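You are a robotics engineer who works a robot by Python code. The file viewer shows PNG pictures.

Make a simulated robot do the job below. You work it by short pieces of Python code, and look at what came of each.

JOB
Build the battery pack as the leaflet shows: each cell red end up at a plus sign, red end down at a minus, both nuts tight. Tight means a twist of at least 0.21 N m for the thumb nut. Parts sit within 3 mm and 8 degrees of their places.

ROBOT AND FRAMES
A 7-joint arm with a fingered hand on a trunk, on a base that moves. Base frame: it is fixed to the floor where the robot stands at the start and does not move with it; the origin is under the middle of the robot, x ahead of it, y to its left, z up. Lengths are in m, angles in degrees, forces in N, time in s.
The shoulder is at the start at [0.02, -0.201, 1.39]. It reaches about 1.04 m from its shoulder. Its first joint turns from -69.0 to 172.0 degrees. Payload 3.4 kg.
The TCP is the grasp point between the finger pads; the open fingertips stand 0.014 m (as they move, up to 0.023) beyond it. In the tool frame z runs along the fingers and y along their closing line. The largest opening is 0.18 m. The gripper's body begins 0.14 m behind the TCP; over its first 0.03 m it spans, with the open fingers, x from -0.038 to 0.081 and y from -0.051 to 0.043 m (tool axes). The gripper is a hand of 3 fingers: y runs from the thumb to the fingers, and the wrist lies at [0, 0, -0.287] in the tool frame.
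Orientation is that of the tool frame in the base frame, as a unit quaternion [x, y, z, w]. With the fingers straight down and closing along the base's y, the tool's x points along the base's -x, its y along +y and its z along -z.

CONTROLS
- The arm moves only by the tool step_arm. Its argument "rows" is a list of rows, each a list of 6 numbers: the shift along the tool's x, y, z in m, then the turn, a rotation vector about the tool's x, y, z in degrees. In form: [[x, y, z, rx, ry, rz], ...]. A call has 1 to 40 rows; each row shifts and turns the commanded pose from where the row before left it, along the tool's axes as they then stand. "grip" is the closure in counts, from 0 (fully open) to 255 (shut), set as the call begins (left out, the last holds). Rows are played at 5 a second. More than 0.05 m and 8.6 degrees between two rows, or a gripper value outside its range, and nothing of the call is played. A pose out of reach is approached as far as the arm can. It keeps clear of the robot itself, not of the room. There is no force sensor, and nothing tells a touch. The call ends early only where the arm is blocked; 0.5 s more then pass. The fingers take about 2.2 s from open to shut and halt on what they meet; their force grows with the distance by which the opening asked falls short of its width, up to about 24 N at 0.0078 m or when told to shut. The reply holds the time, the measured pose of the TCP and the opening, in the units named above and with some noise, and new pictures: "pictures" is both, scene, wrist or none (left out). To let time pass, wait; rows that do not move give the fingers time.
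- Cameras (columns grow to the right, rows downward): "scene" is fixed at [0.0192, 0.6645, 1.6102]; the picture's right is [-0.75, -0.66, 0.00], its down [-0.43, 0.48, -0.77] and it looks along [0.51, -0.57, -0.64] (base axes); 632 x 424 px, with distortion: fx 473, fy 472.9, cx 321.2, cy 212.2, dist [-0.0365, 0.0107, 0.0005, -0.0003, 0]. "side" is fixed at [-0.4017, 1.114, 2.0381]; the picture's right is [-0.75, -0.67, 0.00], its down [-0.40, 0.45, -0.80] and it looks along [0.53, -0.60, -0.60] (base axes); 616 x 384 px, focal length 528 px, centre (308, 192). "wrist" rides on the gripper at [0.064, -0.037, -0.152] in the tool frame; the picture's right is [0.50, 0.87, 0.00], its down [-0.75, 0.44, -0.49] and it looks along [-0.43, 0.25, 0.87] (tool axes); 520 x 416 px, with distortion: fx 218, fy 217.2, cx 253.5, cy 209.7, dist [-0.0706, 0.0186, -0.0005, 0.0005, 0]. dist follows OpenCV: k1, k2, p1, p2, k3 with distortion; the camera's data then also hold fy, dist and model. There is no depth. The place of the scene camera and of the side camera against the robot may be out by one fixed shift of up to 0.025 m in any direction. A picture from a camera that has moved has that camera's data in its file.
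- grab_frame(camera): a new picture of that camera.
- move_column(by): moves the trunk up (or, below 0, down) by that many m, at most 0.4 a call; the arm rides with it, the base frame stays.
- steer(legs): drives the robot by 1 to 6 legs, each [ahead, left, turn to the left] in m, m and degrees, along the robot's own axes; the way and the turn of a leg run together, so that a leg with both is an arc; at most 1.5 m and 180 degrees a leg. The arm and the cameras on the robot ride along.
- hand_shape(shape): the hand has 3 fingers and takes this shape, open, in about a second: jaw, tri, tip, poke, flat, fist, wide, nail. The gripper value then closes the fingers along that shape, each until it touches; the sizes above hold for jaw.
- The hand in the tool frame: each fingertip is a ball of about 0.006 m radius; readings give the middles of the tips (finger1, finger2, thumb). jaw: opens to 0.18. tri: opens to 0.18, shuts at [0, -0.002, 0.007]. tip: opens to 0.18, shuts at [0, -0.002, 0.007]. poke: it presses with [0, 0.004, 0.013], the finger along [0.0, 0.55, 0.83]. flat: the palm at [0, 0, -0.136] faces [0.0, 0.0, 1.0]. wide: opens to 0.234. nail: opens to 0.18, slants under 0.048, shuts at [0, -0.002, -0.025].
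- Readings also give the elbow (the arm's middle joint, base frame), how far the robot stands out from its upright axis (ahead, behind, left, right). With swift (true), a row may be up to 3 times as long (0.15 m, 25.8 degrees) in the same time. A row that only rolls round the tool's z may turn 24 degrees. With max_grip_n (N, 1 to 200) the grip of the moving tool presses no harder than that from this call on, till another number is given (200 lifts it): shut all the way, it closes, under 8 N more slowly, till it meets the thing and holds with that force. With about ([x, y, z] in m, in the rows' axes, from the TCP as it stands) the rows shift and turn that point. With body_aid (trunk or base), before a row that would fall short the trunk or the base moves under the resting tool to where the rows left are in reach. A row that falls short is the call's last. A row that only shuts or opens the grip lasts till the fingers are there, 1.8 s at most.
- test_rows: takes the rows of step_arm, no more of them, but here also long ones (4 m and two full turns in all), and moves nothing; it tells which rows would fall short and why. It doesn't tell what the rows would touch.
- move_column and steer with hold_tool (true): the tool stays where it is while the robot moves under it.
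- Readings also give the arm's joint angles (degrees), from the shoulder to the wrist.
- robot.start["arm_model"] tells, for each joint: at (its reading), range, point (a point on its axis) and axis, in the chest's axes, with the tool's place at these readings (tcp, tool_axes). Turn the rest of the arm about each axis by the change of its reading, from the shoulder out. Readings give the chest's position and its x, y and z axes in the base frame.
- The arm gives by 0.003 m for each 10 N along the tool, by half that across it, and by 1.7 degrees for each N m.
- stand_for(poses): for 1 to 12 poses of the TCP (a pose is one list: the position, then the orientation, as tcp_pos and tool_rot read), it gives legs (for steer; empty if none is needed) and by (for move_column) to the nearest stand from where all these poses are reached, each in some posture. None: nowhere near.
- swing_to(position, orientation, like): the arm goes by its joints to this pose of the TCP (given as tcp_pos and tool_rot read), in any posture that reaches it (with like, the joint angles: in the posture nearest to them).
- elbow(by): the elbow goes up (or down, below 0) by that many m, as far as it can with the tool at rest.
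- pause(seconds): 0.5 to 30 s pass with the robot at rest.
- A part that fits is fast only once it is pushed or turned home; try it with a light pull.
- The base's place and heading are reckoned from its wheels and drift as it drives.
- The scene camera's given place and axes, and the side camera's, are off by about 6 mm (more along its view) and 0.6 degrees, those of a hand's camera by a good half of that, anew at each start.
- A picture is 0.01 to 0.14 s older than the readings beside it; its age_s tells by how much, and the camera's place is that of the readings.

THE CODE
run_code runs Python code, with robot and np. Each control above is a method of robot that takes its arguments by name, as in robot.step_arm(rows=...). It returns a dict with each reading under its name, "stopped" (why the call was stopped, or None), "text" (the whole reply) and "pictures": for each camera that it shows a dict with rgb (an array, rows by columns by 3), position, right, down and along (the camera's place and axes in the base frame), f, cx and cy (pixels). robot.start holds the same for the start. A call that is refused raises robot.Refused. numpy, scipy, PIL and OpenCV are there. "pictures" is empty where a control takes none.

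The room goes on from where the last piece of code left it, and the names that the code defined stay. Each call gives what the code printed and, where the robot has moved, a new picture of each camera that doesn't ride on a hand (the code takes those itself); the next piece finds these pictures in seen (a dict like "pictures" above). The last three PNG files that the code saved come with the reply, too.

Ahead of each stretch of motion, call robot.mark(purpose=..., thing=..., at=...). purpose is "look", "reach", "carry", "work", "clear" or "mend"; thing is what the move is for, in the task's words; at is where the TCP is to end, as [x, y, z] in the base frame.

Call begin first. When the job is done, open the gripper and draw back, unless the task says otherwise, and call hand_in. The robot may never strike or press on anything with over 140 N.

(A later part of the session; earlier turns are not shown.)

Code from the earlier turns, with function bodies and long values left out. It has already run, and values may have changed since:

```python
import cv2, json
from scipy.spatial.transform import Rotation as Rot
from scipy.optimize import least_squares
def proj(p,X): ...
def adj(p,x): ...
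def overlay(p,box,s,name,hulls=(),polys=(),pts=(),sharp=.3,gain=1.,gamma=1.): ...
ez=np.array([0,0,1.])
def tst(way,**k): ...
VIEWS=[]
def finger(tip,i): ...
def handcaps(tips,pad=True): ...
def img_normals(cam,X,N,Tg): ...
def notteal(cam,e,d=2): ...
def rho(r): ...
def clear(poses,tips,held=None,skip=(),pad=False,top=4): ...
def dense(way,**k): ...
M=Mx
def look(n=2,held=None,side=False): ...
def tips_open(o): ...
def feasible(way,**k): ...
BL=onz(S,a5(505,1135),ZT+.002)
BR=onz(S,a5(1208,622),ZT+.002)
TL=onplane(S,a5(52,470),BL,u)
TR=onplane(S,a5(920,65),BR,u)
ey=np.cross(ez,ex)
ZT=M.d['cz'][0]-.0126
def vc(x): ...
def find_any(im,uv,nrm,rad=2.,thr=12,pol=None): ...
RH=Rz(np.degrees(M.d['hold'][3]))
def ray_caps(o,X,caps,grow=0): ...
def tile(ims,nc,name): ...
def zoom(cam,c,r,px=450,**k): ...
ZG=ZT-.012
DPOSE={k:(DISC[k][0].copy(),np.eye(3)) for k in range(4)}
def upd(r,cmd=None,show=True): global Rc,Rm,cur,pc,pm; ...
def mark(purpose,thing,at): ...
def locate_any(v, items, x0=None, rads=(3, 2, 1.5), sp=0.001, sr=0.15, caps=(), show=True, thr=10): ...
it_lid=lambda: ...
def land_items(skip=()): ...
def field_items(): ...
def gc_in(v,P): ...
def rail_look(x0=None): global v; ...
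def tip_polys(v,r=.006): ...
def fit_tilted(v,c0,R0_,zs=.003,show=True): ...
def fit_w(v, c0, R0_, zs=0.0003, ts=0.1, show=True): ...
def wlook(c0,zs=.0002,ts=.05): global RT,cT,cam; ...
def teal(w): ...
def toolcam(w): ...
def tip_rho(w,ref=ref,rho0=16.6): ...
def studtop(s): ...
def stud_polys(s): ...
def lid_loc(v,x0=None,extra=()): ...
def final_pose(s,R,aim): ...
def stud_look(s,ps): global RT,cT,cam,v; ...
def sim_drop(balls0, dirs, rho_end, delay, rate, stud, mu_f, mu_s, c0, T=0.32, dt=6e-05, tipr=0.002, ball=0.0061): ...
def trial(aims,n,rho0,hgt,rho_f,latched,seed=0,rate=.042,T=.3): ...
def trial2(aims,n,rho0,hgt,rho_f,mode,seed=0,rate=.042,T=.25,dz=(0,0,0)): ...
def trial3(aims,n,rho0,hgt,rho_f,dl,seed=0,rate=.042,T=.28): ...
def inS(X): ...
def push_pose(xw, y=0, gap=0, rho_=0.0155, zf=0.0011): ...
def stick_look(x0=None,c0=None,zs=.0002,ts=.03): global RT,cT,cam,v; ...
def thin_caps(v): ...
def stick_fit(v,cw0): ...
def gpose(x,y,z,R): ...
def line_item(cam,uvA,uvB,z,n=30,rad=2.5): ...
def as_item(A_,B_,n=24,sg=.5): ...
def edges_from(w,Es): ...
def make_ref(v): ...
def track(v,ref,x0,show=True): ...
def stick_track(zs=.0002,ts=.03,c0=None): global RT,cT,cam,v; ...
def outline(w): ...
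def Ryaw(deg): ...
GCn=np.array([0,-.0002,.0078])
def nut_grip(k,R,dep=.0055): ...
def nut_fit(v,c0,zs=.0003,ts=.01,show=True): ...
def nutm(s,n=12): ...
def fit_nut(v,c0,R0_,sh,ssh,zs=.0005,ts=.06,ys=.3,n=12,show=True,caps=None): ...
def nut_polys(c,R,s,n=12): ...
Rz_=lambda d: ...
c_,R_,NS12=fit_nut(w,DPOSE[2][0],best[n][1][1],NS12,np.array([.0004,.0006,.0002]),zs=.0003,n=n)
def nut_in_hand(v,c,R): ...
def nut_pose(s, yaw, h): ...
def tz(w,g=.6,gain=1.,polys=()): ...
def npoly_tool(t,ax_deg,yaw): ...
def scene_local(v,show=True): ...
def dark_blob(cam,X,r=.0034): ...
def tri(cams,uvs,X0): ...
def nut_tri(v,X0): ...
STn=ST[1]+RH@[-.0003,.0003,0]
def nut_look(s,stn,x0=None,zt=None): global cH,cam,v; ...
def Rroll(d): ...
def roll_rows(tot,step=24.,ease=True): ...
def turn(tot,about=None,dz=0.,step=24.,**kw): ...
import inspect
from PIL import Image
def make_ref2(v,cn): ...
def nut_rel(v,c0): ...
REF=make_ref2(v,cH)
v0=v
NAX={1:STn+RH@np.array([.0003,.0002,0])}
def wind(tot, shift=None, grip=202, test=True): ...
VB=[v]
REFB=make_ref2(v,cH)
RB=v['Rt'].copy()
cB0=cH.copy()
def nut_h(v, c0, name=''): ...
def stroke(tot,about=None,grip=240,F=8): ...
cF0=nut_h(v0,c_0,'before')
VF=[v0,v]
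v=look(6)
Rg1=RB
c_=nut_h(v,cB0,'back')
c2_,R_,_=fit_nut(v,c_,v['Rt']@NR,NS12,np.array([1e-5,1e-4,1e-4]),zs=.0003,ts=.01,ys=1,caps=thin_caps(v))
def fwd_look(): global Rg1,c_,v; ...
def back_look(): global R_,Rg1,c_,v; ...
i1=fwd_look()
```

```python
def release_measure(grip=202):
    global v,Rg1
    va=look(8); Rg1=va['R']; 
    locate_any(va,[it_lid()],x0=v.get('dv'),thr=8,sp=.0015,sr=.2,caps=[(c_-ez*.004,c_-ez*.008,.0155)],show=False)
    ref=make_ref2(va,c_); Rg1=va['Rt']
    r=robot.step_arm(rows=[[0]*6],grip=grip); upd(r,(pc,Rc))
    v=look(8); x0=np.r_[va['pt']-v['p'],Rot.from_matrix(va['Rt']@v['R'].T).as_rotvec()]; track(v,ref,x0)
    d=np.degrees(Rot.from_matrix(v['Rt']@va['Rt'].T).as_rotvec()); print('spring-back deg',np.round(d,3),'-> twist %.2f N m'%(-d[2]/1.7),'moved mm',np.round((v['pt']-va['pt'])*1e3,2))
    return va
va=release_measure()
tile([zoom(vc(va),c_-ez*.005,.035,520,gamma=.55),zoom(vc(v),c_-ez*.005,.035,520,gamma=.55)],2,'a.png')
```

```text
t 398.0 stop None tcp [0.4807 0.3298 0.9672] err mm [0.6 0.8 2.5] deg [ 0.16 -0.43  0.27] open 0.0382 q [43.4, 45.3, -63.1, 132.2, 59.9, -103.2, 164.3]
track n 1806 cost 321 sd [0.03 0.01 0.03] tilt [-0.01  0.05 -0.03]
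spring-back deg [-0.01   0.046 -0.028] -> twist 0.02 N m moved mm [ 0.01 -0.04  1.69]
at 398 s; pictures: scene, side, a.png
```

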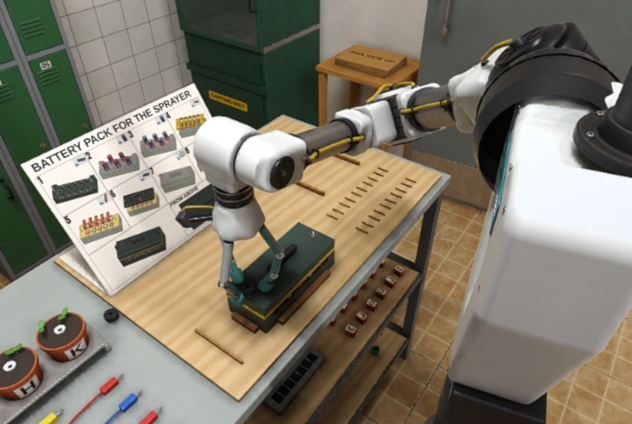

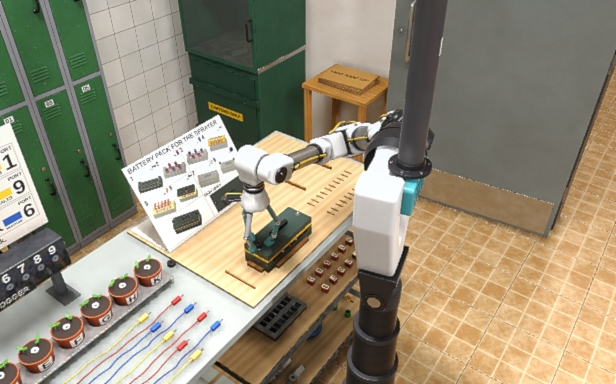

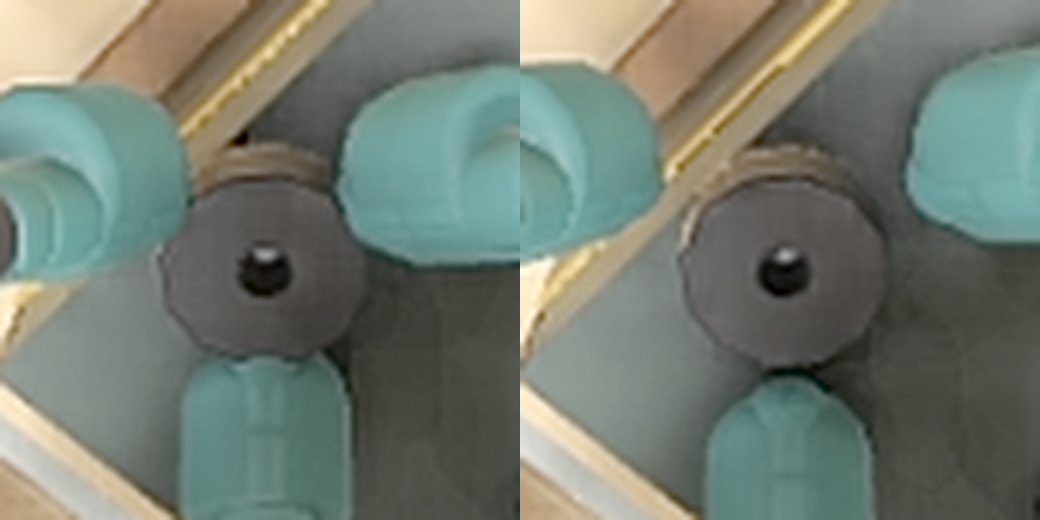

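```python
def wind2(tot,shift=None):
    sh=np.zeros(3) if shift is None else np.array(shift)
    rows=([list(map(float,Rc.T@sh))+[0,0,0]] if shift is not None else [])+roll_rows(tot)
    t=robot.test_rows(rows=rows)
    if 'would fall short' in t and not str(t['would fall short']).startswith('no'): raise Exception(t['text'])
    p2=pc+sh; R2=Rc@Rroll(tot); r=robot.step_arm(rows=rows); return upd(r,None if r['stopped'] else (p2,R2))
def nut_out(v,c0,yaw0=None,show=True,lat=.00003):
    # outline of the knob's top and lower rim: height along the stud and yaw
    cam=vc(v); best=None; caps=thin_caps(v); Xl,Tl,Nl,ch,tag=nutm(NS12,12); k=tag!=2; Xl,Tl,Nl=Xl[k],Tl[k],Nl[k]; top=Xl[:,2]>-1e-4
    for y0 in ((0,10,20) if yaw0 is None else (yaw0,)):
        x=np.array([0,0,0,np.radians(y0),0.]); un=lambda x:(c0+x[:3],Rot.from_rotvec([0,0,x[3]]).as_matrix())
        for rad in (2.5,1.6,1.2):
            c,R=un(x); X=c+Xl@R.T; uv,nr=img_normals(cam,X,Nl@R.T,Tl@R.T); e,g,gm=find_any(cam['rgbf'],uv,nr,rad,4); g&=top&notteal(cam,e,2)&~ray_caps(cam['position'],X,caps,0); wt=np.clip(gm[g]/25,.4,1)
            def rs(y):
                c,R=un(y); return np.r_[rho((((proj(cam,c+Xl[g]@R.T)-e[g])*nr[g]).sum(1)+y[4])/.2*wt),y[:2]/lat,y[4]/.3]
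            o=least_squares(rs,x+1e-8,x_scale=[1e-4]*3+[.01,.1]); x=o.x
        sc=o.cost/g.sum()
        if best is None or sc<best[0]: best=(sc,x,g.sum(),np.sqrt(np.diag(np.linalg.inv(o.jac.T@o.jac))))
    sc,x,n,sd=best; c,R=un(x)
    if show: print('n',n,'c %.2f'%sc,'dz %.2f +-%.2f'%(x[2]*1e3,sd[2]*1e3),'yaw %.1f +-%.1f'%(np.degrees(x[3])%30,np.degrees(sd[3])),'in tool',np.round(v['Rt'].T@(c-v['pt'])*1e3,2),'bias %.2f'%x[4])
    return c,R
def back_look():
    global v,Rg1,c_,R_
    v=look(8); Rg1=RB; track(v,REFB,VB[0]['dv']); VB.append(v); print('true-cmd',np.round((v['pt']-pc)*1e3,2),np.round(np.degrees(Rot.from_matrix(v['Rt']@Rc.T).as_rotvec()),2))
    c_,R_=nut_out(v,cB0-ez*.0009*(len(VB)-1)); print('down since first %.2f'%((cB0-c_)[2]*1e3))
    return [zoom(vc(v),c_-ez*.005,.035,520,gamma=.55),zoom(vc(v),c_-ez*.005,.035,520,gamma=.55,polys=nut_polys(c_,R_,NS12)),zoom(scene_local(v,False),c_-ez*.01,.035,520,gamma=.6)]
for i,w in enumerate(VB): print(i,end=' '); c,_=nut_out(w,cB0-ez*.0009*i); print('   down %.2f'%((cB0-c)[2]*1e3))
r=wind2(-335,-ez*.0012); tile(back_look(),3,'a.png')
```

```text
0 n 35 c 0.84 dz -0.68 +-0.20 yaw 18.5 +-1.7 in tool [0.71 0.27 3.34] bias 0.14
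   down 0.68
1 n 35 c 0.84 dz 1.00 +-0.18 yaw 21.8 +-1.7 in tool [ 0.88 -0.05  2.38] bias -0.32
   down -0.10
2 n 34 c 0.94 dz 0.32 +-0.19 yaw 3.5 +-1.8 in tool [ 0.37 -0.35  1.1 ] bias -0.24
   down 1.48
t 401.8 stop None tcp [0.4811 0.3288 0.966 ] err mm [ 1.  -0.2  2.5] deg [ 0.24 -0.4  -0.05] open 0.0383 q [74.7, 50.8, -98.6, 132.8, 68.3, -81.7, -161.7]
track n 2273 cost 892 sd [0.02 0.02 0.02] tilt [-0.11 -0.06  0.1 ]
true-cmd [ 0.23 -1.24  0.72] [ 0.07 -0.18  0.01]
n 34 c 0.85 dz 0.80 +-0.15 yaw 9.7 +-1.5 in tool [ 0.23 -1.22  0.62] bias -0.41
down since first 1.90
at 402 s; pictures: scene, side, a.png
```

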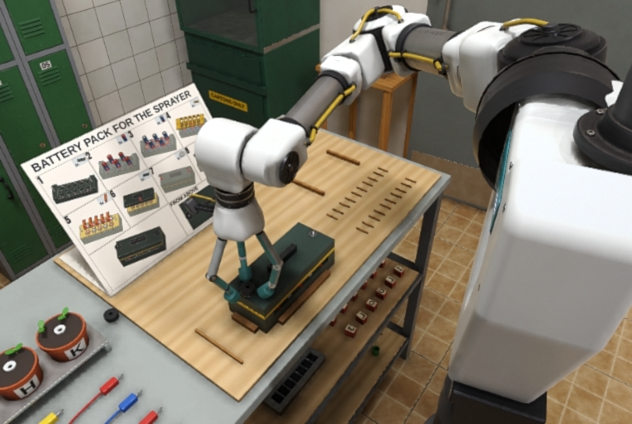

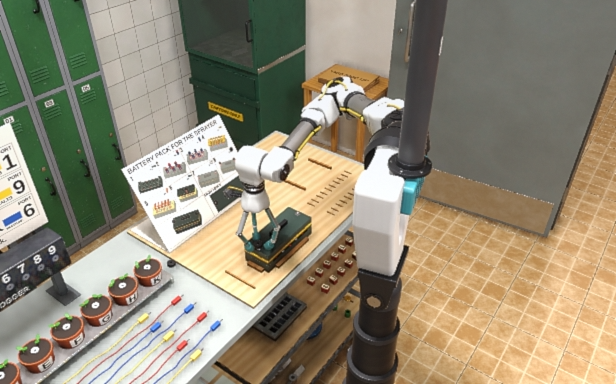

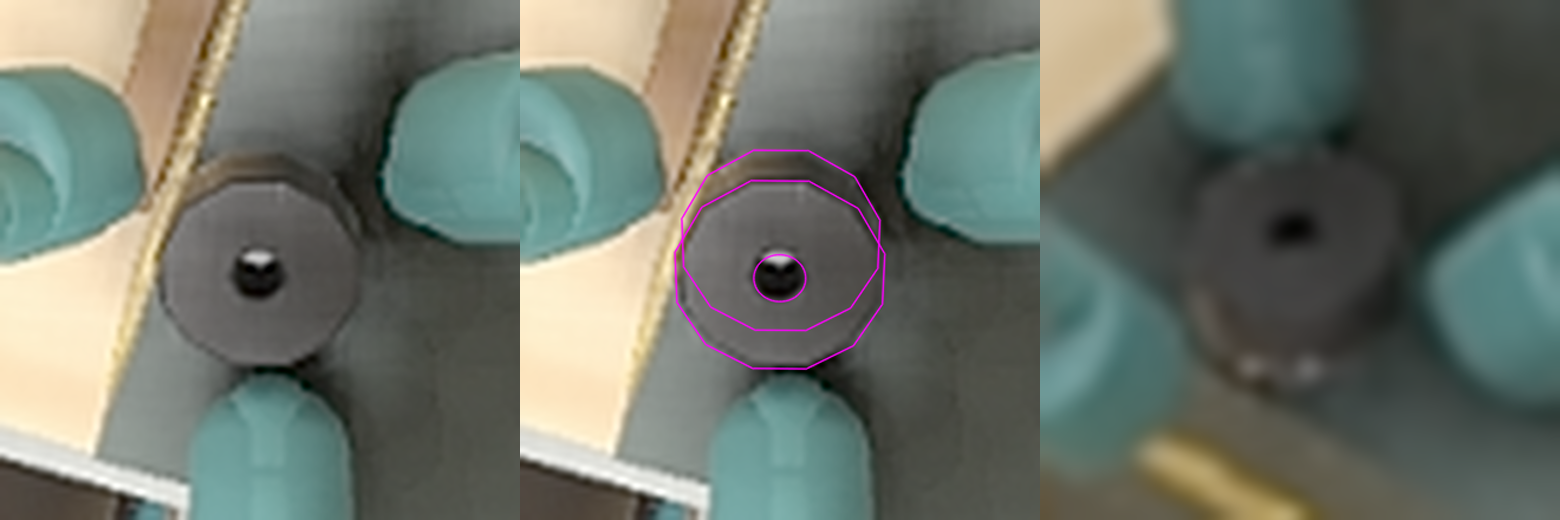

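```python
r=stroke(335); i1=fwd_look(); c_=cF0-ez*.0037; tile([i1],1,'a.png')
```

```text
t 406.3 stop None tcp [0.4835 0.3312 0.9655] err mm [3.4 2.2 2. ] deg [ 0.56 -0.71  0.15] open 0.0206 q [43.7, 45.8, -63.6, 132.3, 59.7, -102.3, 164.3]
track n 1666 cost 579 sd [0.03 0.02 0.04] tilt [ 0.03  0.21 -4.8 ]
true-cmd [3.67 1.3  1.22] [ 0.22 -0.12  0.38] tips [[0.0135, -0.0007, 0.0055], [-0.0065, 0.0161, 0.0071], [-0.0001, -0.0188, 0.0073]]
fwd dz -4.20 miss px [-0.82 -0.04] in tool [-3.42 -0.94  2.68]
at 406 s; pictures: scene, side, a.png
```

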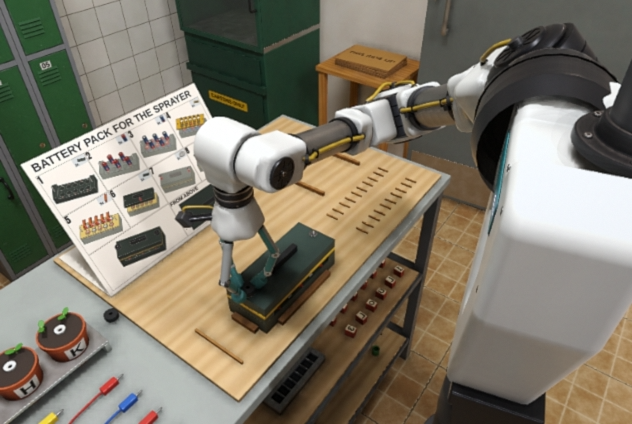

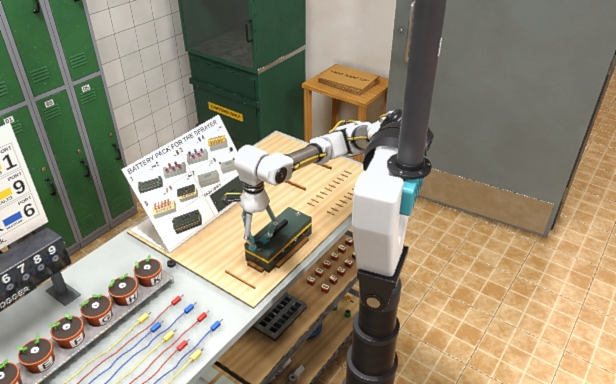

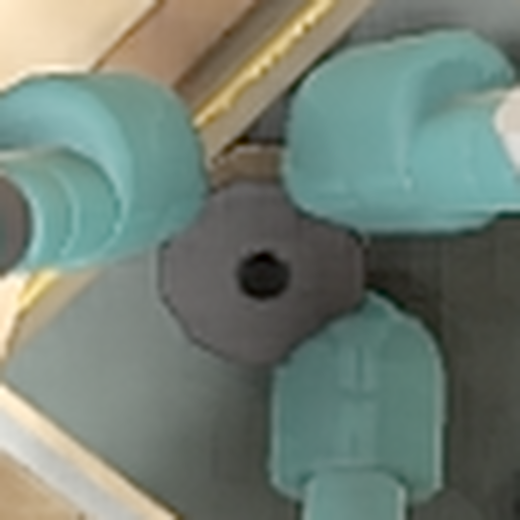

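```python
vdrag=v
va=release_measure()
print(cur['fingertips'])
s_=scene_local(v)
tile([zoom(vc(va),c_-ez*.005,.045,520,gamma=.55),zoom(vc(v),c_-ez*.005,.045,520,gamma=.55),zoom(s_,c_-ez*.01,.035,520,gamma=.6)],3,'a.png')
```

```text
t 407.7 stop None tcp [0.4809 0.3296 0.9656] err mm [0.8 0.6 2.1] deg [ 0.41 -0.51  0.04] open 0.039 q [43.7, 45.7, -63.7, 132.3, 59.9, -102.5, 164.6]
track n 1802 cost 349 sd [0.03 0.01 0.03] tilt [-0.07  0.07 -0.26]
spring-back deg [-0.07   0.068 -0.26 ] -> twist 0.15 N m moved mm [-2.76 -0.79  0.03]
[[0.0215, 0.0125, 0.0071], [-0.0218, 0.0133, 0.0076], [0.0, -0.025, 0.007]]
scene shift [ 0.16 -0.38 -3.79] n 140 cost 58
at 408 s; pictures: scene, side, a.png
```

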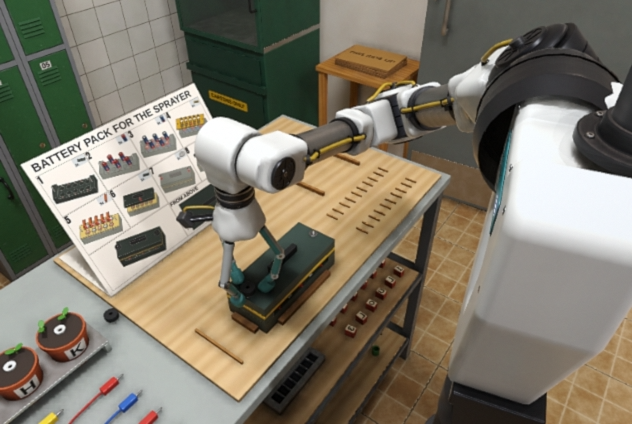

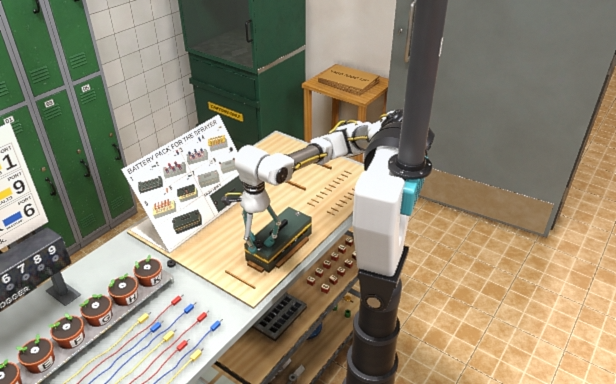

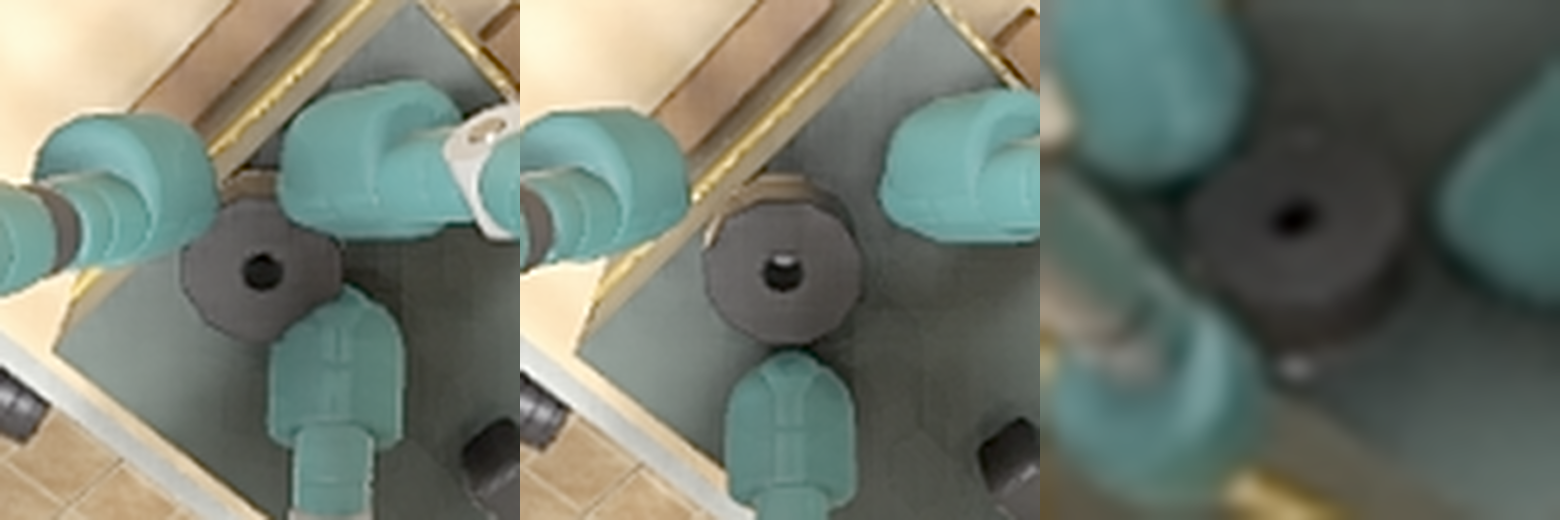

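```python
vo=v
c1,R1,_=fit_nut(v,c_,Rot.from_rotvec([0,0,.1]).as_matrix(),NS12,np.array([1e-5,1e-4,1e-4]),zs=.002,ts=.01,ys=1,caps=thin_caps(v)); print('top vs tip',np.round(RH.T@(c1-STn)*1e3,2),'true-cmd',np.round((v['pt']-pc)*1e3,2))
nut_tri(v,c_)
mark('work','thumb nut',pc-ez*.002)
r=wind2(-215,-ez*.002+np.array([-.0003,.0002,0])); print(r["joints allow a turn about the tool's z of"])
ctop=NAX[1]+ez*.0088
v=look(8); locate_any(v,[it_lid()],thr=8,sp=.0015,sr=.2,rads=(4,3,2,1.5,1.3),caps=[(ctop-ez*.004,ctop-ez*.008,.0155)]); cam=vc(v)
for y0 in (0,.17,.35): c_,R_,_=fit_nut(v,ctop,Rot.from_rotvec([0,0,y0]).as_matrix(),NS12,np.array([1e-5,1e-4,1e-4]),zs=.001,ts=.01,ys=1,caps=thin_caps(v)); print('   top vs tip',np.round(RH.T@(c_-STn)*1e3,2))
s_=scene_local(v); P_=nut_polys(c_,R_,NS12)
tile([zoom(cam,c_-ez*.005,.035,520,gamma=.55),zoom(cam,c_-ez*.005,.035,520,gamma=.55,polys=P_),zoom(s_,c_-ez*.01,.035,520,gamma=.6,polys=P_)],3,'a.png')
Image.fromarray(np.clip(v['w']['rgbf'],0,255).astype(np.uint8)).resize((1040,832),Image.LANCZOS).save('b.png')
```

```text
n 63 cost 20 in tool [-0.76 -0.32  3.54] axis in tool deg [-0.1 -1. ] world tilt [-0.3  0.4] yaw 6.7 shape [14.03 11.27  3.41] sd [0.37 0.4  1.18] [0.5 0.5 1.6]
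top vs tip [-0.07 -0.05  8.1 ] true-cmd [0.64 0.34 0.74]
scene shift [ 0.16 -0.38 -3.79] n 140 cost 58
hole in tool [-0.25 -0.28  1.77] miss mm [-0.03 -0.05  0.04 -0.04]
t 410.6 stop None tcp [0.4815 0.3297 0.9653] err mm [1.7 0.5 3.8] deg [ 0.3  -0.51  0.08] open 0.0388 q [65.5, 50.7, -88.3, 132.6, 66.3, -87.4, -43.9]
[230.0, -130.0]
loc n [80] cost 18 dv [ 0.  -0.2 -1.8] [ 0.15  0.1  -0.03] sd [0.14 0.15 0.25] true-cmd [1.7 0.3 2. ]
n 61 cost 15 in tool [0.58 1.01 2.36] axis in tool deg [-1.   0.3] world tilt [0.2 0.3] yaw 4.8 shape [14.03 11.27  3.42] sd [0.06 0.39 0.81] [0.4 0.4 1.1]
   top vs tip [0.39 0.14 8.57]
n 61 cost 14 in tool [0.58 1.02 2.37] axis in tool deg [-1.1  0.3] world tilt [0.2 0.4] yaw 5.1 shape [14.03 11.27  3.42] sd [0.06 0.39 0.81] [0.4 0.4 1.1]
   top vs tip [0.39 0.15 8.56]
n 61 cost 25 in tool [0.62 1.12 2.51] axis in tool deg [-0.7  0.7] world tilt [-0.3  0.3] yaw 16.3 shape [14.03 11.25  3.43] sd [0.06 0.39 0.81] [0.4 0.5 1.3]
   top vs tip [0.28 0.19 8.42]
scene shift [ 0.15 -0.45 -4.37] n 151 cost 60
at 411 s; pictures: scene, side, a.png, b.png
```

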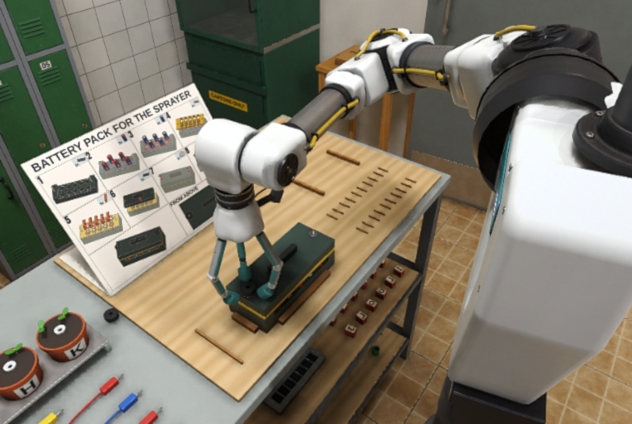

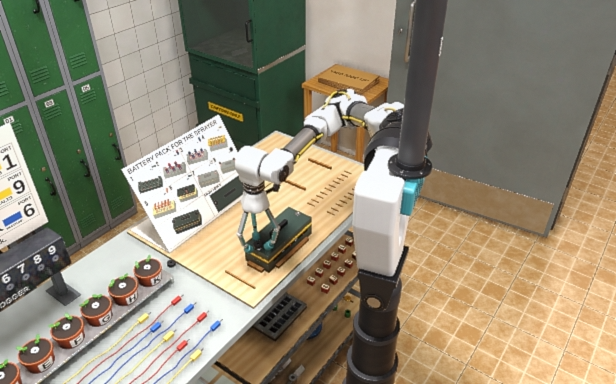

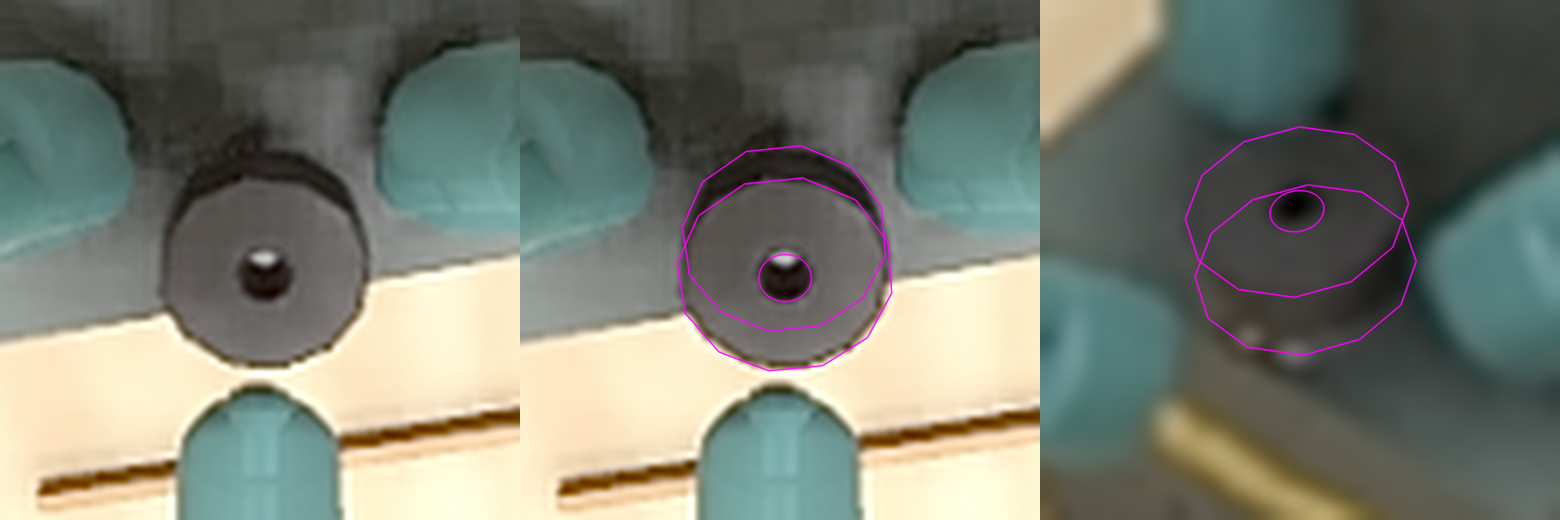

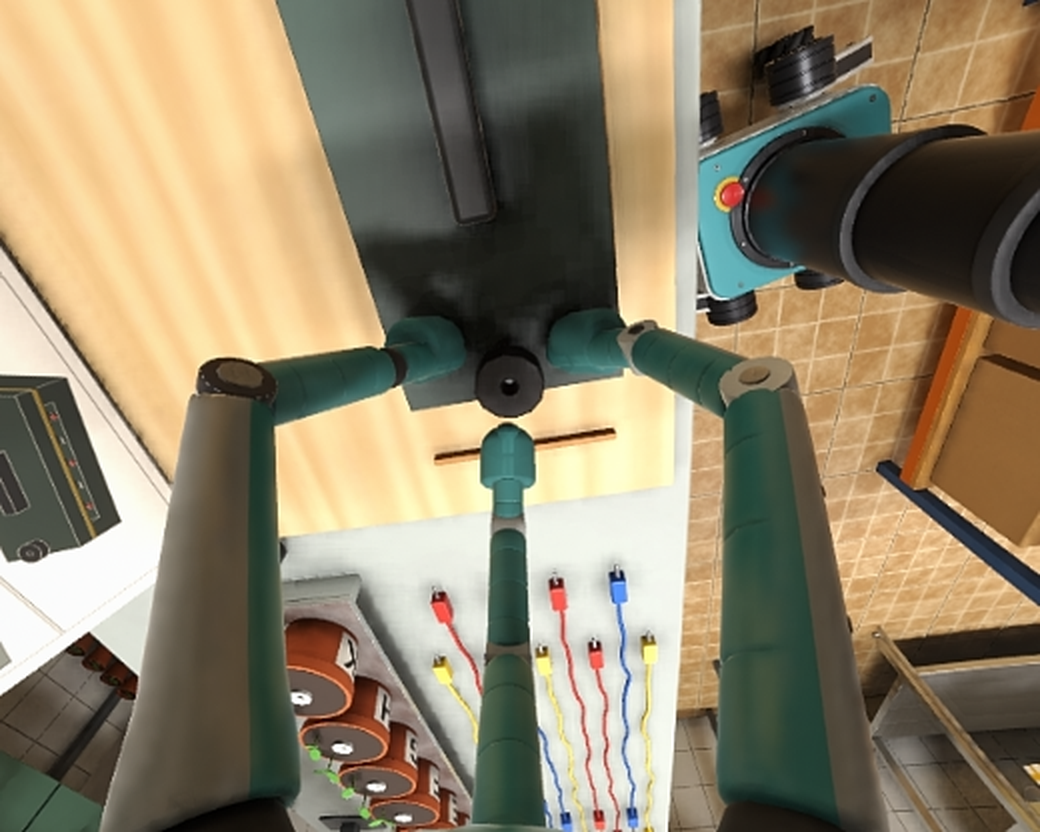

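```python
vT0=v; cT=c_.copy(); RT=Rot.from_rotvec([0,0,np.radians(5)]).as_matrix(); REFT=make_ref2(v,cT); RcT=Rc.copy(); pcT=pc.copy()
def twist(deg,F=None,grip=None,about=None,step=5.):
    n=int(np.ceil(abs(deg)/step)); rows=([[0]*6] if grip is not None else [])+[[0,0,0,0,0,deg/n]]*n; kw={}
    if grip is not None: kw['grip']=grip
    if F is not None: kw['max_grip_n']=F
    a=np.zeros(3) if about is None else np.array(about)*[1,1,0]
    if about is not None: kw['about']=[float(x) for x in a]
    R2=Rc@Rroll(deg); p2=pc+Rc@a-R2@a
    r=robot.step_arm(rows=rows,**kw); return upd(r,None if r['stopped'] else (p2,R2))
def tw_look(yaw0=None):
    global v,Rg1
    v=look(8); Rg1=vT0['Rt']; track(v,REFT,vT0['dv'])
    lag=np.degrees(Rot.from_matrix((v['Rt']@Rc.T)@(vT0['Rt']@RcT.T).T).as_rotvec()); dp=(v['pt']-pc)-(vT0['pt']-pcT)
    T=v['tips']; d1=T[0][:2]@[-.5,.866]; d2=T[1][:2]@[-.5,-.866]
    print('lag deg',np.round(lag,2),'-> %.2f N m'%(lag[2]/1.7),'hand pushed (tool) mm',np.round(v['Rt'].T@dp*1e3,2),'finger drag mm %.1f %.1f'%(d1*1e3,d2*1e3),'tips',T.tolist(),'nut in tool',np.round(v['Rt'].T@(cT-v['pt'])*1e3,2))
    out=[]
    for y0 in (0,10,20):
        c,R,_=fit_nut(v,cT,Rot.from_rotvec([0,0,np.radians(y0)]).as_matrix(),NS12,np.array([1e-5,1e-4,1e-4]),zs=.0003,ts=.01,ys=1,caps=thin_caps(v),show=False); out.append((round(fit_nut.cost,2),round(np.degrees(np.arctan2(R[1,0],R[0,0]))%30,1)))
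    print('nut yaw (cost,deg)',out)
    return zoom(vc(v),cT-ez*.005,.035,520,gamma=.55)
r=twist(20,F=18,grip=240,about=[.0006,.001,0]); i1=tw_look(); tile([zoom(vc(vT0),cT-ez*.005,.035,520,gamma=.55),i1],2,'a.png')
```

```text
t 412.9 stop None tcp [0.482  0.3283 0.9629] err mm [ 2.3 -0.5  1.4] deg [ 0.22 -0.49  0.17] open 0.0268 q [63.3, 50.5, -86.1, 132.5, 65.7, -88.8, -24.5]
track n 759 cost 765 sd [0.04 0.06 0.04] tilt [ -0.54   0.72 -19.85]
lag deg [-0.49  0.58  0.15] -> 0.09 N m hand pushed (tool) mm [-1.56  0.03  1.88] finger drag mm -4.6 -3.2 tips [[0.0171, 0.0046, 0.0054], [-0.0119, 0.0106, 0.0065], [-0.0007, -0.0161, 0.0045]] nut in tool [2.19 1.08 0.64]
nut yaw (cost,deg) [(np.float64(0.34), np.float64(1.8)), (np.float64(0.27), np.float64(7.3)), (np.float64(0.34), np.float64(23.6))]
at 413 s; pictures: scene, side, a.png
```

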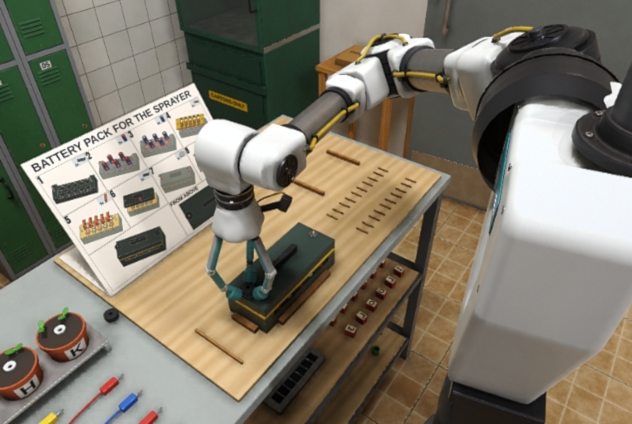

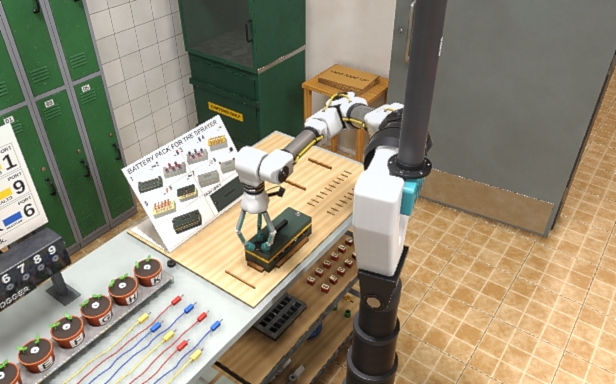

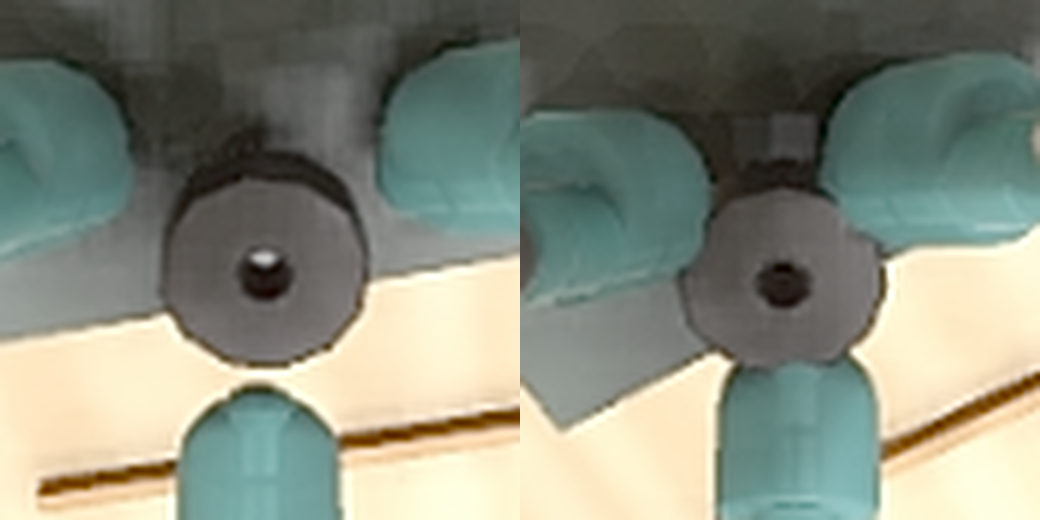

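```python
vT1=v
r=twist(12,about=[.0006,.001,0],step=4); i2=tw_look(); tile([i1,i2],2,'a.png')
```

```text
t 414.2 stop None tcp [0.4798 0.3291 0.9637] err mm [0.2 0.5 2.2] deg [ 0.1  -0.67  0.55] open 0.0259 q [62.1, 50.2, -84.9, 132.7, 65.3, -89.9, -12.8]
track n 605 cost 464 sd [0.05 0.07 0.04] tilt [ -0.54   0.74 -31.41]
lag deg [-0.49  0.52  0.59] -> 0.35 N m hand pushed (tool) mm [-0.07  0.39  1.59] finger drag mm -3.9 -3.7 tips [[0.0155, 0.0044, 0.0059], [-0.0132, 0.0119, 0.0067], [-0.0007, -0.0161, 0.0045]] nut in tool [0.71 0.72 0.93]
nut yaw (cost,deg) [(np.float64(0.17), np.float64(4.0)), (np.float64(0.16), np.float64(4.0)), (np.float64(0.23), np.float64(1.8))]
at 414 s; pictures: scene, side, a.png
```

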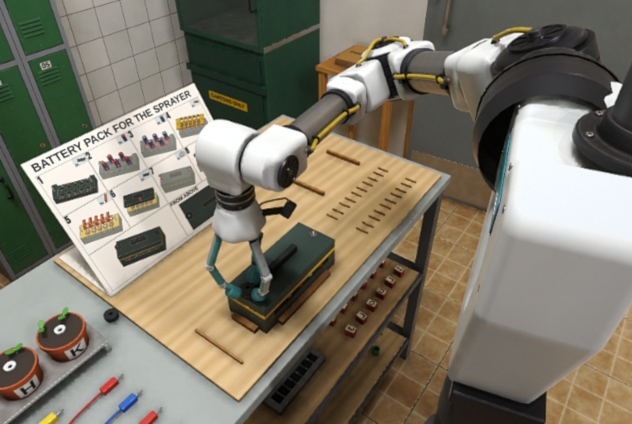

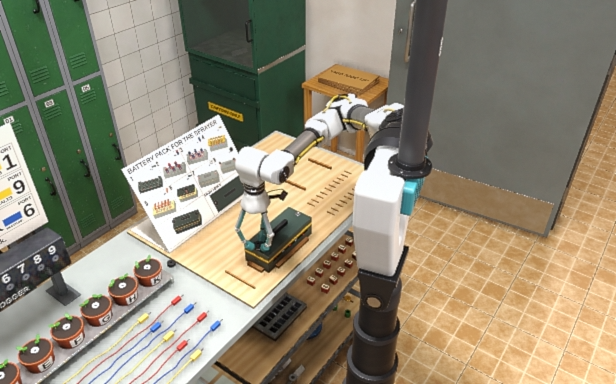

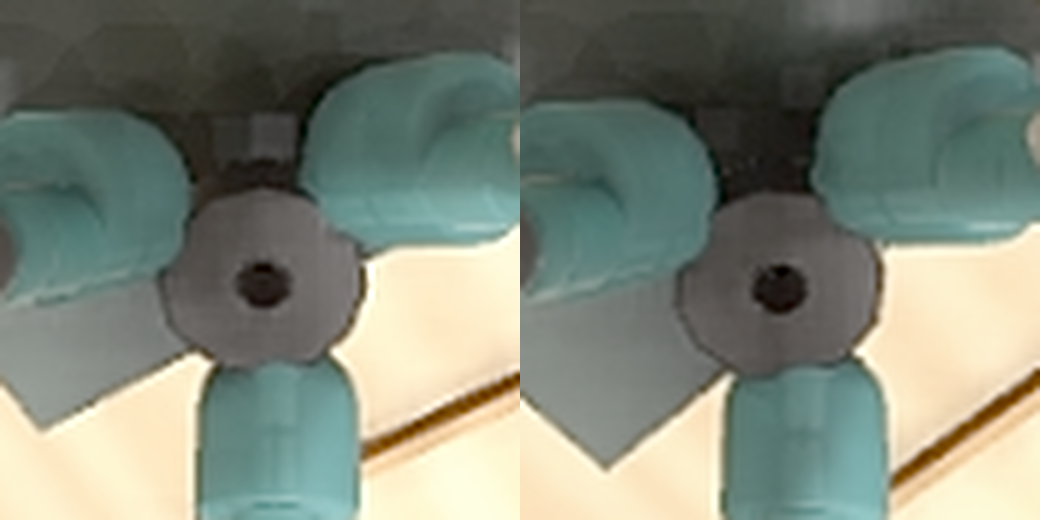

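```python
vT2=v; c_=cT.copy()
va=release_measure()
for y0 in (0,.17,.35): c,R,_=fit_nut(v,cT,Rot.from_rotvec([0,0,y0]).as_matrix(),NS12,np.array([1e-5,1e-4,1e-4]),zs=.001,ts=.01,ys=1,caps=thin_caps(v))
s_=scene_local(v)
tile([zoom(vc(va),c_-ez*.005,.035,520,gamma=.55),zoom(vc(v),c_-ez*.005,.035,520,gamma=.55),zoom(s_,c_-ez*.01,.035,520,gamma=.6)],3,'a.png')
```

```text
t 415.9 stop None tcp [0.4821 0.3286 0.9646] err mm [ 2.5 -0.   3.1] deg [-0.03 -0.58 -0.17] open 0.0367 q [62.2, 50.3, -84.7, 132.7, 65.4, -90.0, -12.2]
track n 2084 cost 495 sd [0.01 0.02 0.02] tilt [-0.05 -0.05 -0.71]
spring-back deg [-0.046 -0.055 -0.71 ] -> twist 0.42 N m moved mm [0.7  0.27 0.77]
n 59 cost 18 in tool [-0.12  1.19  2.36] axis in tool deg [-0.4  0.8] world tilt [0.  0.5] yaw 1.8 shape [14.03 11.26  3.43] sd [0.24 0.33 0.82] [0.5 0.4 1.3]
n 57 cost 17 in tool [-0.12  1.16  2.32] axis in tool deg [-0.3  0.9] world tilt [-0.1  0.5] yaw 1.9 shape [14.03 11.27  3.43] sd [0.24 0.33 0.82] [0.5 0.4 1.3]
n 53 cost 21 in tool [0.01 1.18 2.12] axis in tool deg [-0.3  0.6] world tilt [0.  0.3] yaw 21.8 shape [14.03 11.26  3.42] sd [0.24 0.33 0.82] [0.5 0.5 1.7]
scene shift [ 0.35 -0.53 -3.3 ] n 156 cost 49
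at 416 s; pictures: scene, side, a.png
```

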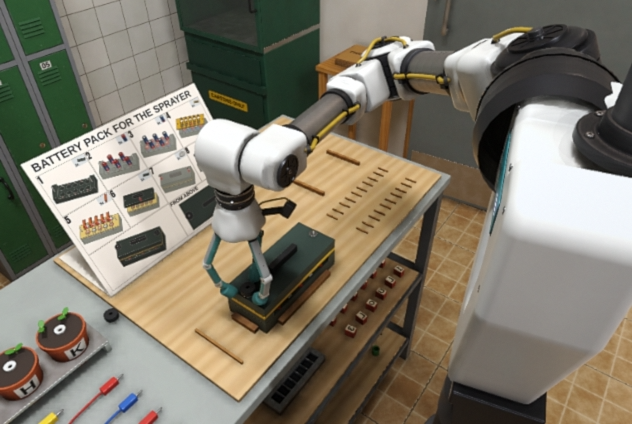

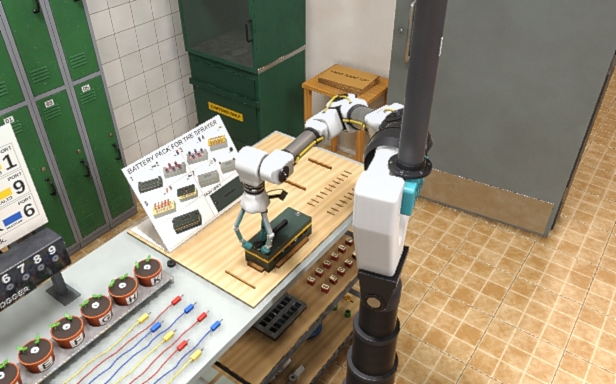

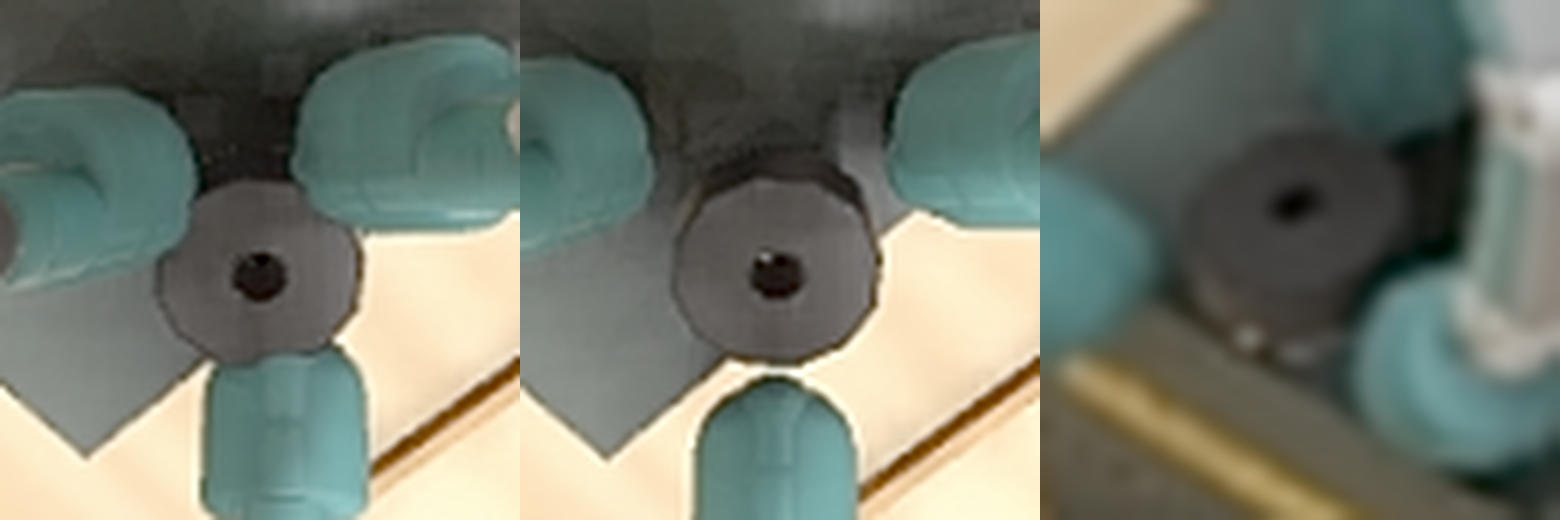

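```python
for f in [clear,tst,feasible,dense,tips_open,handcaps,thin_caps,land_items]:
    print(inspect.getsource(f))
print(GCn, DPOSE[3], ZG, ZT)
print('thumb yaw',np.degrees(np.arctan2(*(RH.T@-Rc[:,1])[[1,0]])))
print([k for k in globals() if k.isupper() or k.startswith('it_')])
cb=DPOSE[3][0]; s_=adj(v['s'],M.d['sc']); cam=vc(v)
tile([zoom(s_,cb,.14,700,gamma=.8),zoom(cam,cb,.14,700,gamma=.8)],2,'a.png')
```

```text
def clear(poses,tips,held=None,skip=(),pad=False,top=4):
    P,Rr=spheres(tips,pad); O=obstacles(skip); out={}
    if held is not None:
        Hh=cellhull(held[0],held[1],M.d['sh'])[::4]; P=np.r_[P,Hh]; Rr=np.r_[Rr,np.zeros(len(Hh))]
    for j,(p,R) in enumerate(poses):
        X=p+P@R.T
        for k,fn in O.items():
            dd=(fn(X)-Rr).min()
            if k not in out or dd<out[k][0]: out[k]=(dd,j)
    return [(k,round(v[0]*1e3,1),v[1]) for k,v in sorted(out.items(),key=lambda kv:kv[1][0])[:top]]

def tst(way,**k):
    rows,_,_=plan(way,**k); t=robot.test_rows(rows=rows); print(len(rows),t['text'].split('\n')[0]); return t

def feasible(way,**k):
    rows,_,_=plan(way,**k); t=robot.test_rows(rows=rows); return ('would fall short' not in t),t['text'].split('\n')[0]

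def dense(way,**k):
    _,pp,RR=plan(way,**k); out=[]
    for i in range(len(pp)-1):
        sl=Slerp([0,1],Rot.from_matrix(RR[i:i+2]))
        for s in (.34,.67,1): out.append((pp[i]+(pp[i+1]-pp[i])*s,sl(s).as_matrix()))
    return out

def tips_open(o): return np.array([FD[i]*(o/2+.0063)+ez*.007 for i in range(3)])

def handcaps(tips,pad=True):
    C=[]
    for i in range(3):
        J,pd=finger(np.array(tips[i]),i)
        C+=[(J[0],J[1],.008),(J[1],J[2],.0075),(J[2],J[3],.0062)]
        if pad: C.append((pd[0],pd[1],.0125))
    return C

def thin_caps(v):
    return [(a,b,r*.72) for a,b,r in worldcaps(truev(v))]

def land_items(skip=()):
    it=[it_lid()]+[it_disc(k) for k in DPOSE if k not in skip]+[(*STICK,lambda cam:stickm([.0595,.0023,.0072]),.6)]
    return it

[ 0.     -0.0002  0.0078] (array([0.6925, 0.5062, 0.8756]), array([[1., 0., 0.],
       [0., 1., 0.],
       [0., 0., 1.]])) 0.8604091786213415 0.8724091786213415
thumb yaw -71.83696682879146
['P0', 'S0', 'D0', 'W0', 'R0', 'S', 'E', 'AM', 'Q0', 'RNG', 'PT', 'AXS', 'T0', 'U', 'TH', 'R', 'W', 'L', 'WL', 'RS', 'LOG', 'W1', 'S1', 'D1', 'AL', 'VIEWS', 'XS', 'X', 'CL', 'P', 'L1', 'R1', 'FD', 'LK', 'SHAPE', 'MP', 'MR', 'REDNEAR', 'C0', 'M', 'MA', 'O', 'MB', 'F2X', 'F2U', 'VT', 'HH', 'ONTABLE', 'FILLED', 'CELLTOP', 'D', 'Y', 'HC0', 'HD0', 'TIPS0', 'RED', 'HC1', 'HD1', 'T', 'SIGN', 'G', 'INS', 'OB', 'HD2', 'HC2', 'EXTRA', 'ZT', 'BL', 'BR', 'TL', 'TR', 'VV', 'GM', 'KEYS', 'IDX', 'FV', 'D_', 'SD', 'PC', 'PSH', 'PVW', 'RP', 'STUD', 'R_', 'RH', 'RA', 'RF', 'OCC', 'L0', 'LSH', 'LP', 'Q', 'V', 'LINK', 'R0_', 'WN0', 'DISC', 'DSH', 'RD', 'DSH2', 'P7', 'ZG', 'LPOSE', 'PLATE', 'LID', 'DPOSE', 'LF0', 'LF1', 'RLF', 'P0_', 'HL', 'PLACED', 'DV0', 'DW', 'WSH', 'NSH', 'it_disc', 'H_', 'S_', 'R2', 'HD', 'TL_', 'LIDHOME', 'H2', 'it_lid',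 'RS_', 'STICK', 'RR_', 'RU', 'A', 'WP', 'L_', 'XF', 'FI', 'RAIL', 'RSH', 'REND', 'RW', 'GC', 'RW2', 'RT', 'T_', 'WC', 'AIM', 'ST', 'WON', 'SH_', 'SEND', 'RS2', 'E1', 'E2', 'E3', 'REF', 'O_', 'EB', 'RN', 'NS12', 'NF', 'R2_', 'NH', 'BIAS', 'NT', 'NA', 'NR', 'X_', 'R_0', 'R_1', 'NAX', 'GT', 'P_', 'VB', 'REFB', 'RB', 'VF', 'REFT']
at 416 s; pictures: a.png
```

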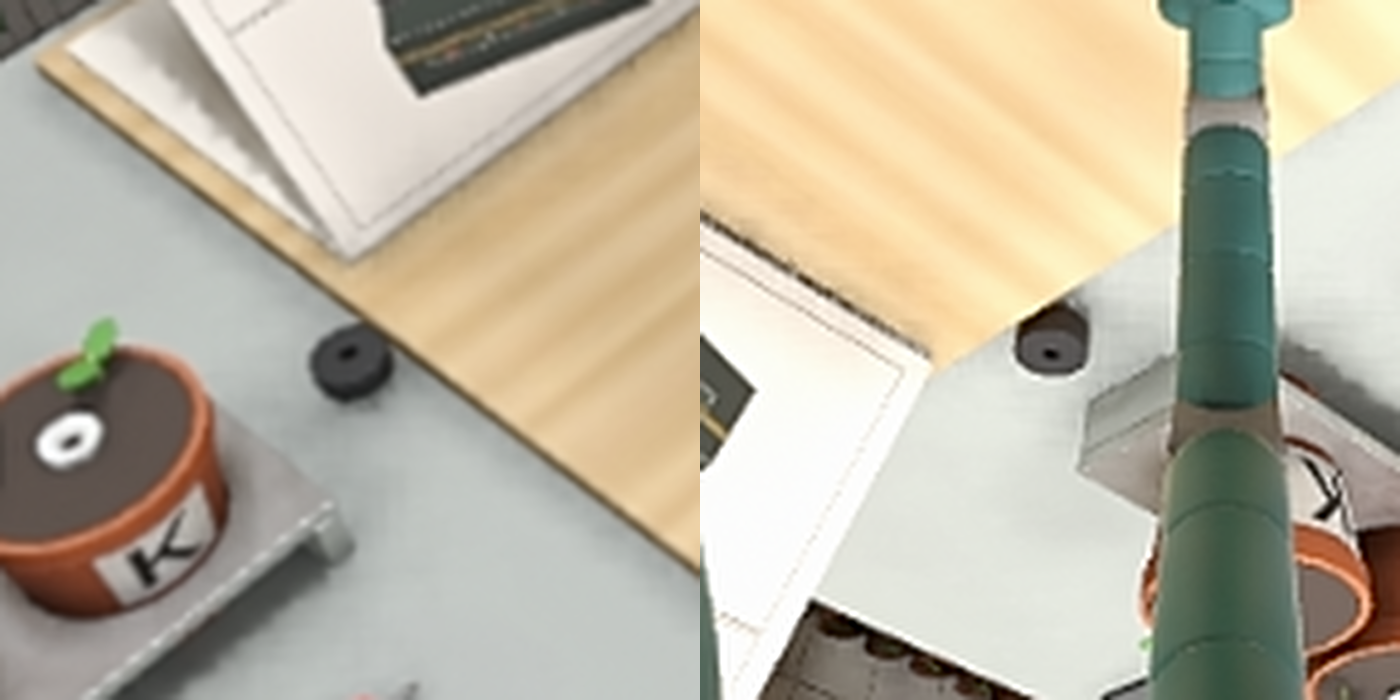

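```python
print('leaflet',[np.round(RH.T@(np.array(q)-cb),3) for q in (BL,BR,TL,TR)])
for o_ in (.034,.025):
    J,pd=finger(tips_open(o_)[2],2); print(np.round(J,3),np.round(pd,3))
vv=[w for w in VIEWS if 'Rt' in w]; 
cands=[]
for i,w in enumerate(VIEWS):
    if 'Rt' not in w or w['t']<300: continue
    c=vc(w); X=cb+ey*.08+ez*.03; d=X-c['position']
    if d@np.array(c['along'])/np.linalg.norm(d)>.62: 
        u=proj(c,X)
        if 20<u[0]<500 and 20<u[1]<400: cands.append((i,w['t'],np.round(np.linalg.norm(d),2),np.round(u)))
print(cands)
```

```text
leaflet [array([ 0.038, -0.024, -0.001]), array([ 0.032, -0.444, -0.001]), array([ 0.189, -0.026,  0.263]), array([ 0.184, -0.446,  0.262])]
[[-0.    -0.034 -0.134]
 [-0.    -0.063 -0.071]
 [-0.    -0.049 -0.022]
 [-0.    -0.023  0.007]] [[-0.    -0.028  0.009]
 [-0.    -0.035  0.001]]
[[-0.    -0.034 -0.134]
 [-0.    -0.06  -0.07 ]
 [-0.    -0.046 -0.022]
 [-0.    -0.019  0.007]] [[-0.    -0.024  0.009]
 [-0.    -0.031  0.002]]
[(169, 351.3, np.float64(0.29), array([215., 334.])), (170, 353.5, np.float64(0.29), array([214., 343.])), (190, 410.6, np.float64(0.44), array([146., 325.])), (191, 412.9, np.float64(0.45), array([209., 344.])), (192, 414.2, np.float64(0.45), array([246., 347.])), (193, 414.2, np.float64(0.45), array([246., 346.])), (194, 415.9, np.float64(0.45), array([248., 345.]))]
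at 416 s; pictures: none, as the robot has not moved
```

```python
w1=vc(VIEWS[169]); w2=vc(VIEWS[190]); s_=adj(v['s'],M.d['sc'])
def gridcrop(cam,box,s,name):
    im=overlay(cam,box,s,'tmp.jpg',gamma=.85).copy()
    for x in range((box[0]//20+1)*20,box[2],20):
        X=int((x-box[0]+.5)*s); cv2.line(im,(X,0),(X,10),(255,0,0),1); cv2.putText(im,str(x),(X-12,22),0,.4,(255,0,0),1)
    for y in range((box[1]//20+1)*20,box[3],20):
        Y_=int((y-box[1]+.5)*s); cv2.line(im,(0,Y_),(10,Y_),(255,0,0),1); cv2.putText(im,str(y),(12,Y_+4),0,.4,(255,0,0),1)
    Image.fromarray(im).save(name)
gridcrop(s_,(0,260,160,400),6,'a.png'); gridcrop(w1,(120,260,310,416),6,'b.png'); gridcrop(w2,(110,250,270,416),6,'c.png')
```

```text
at 416 s; pictures: a.png, b.png, c.png
```

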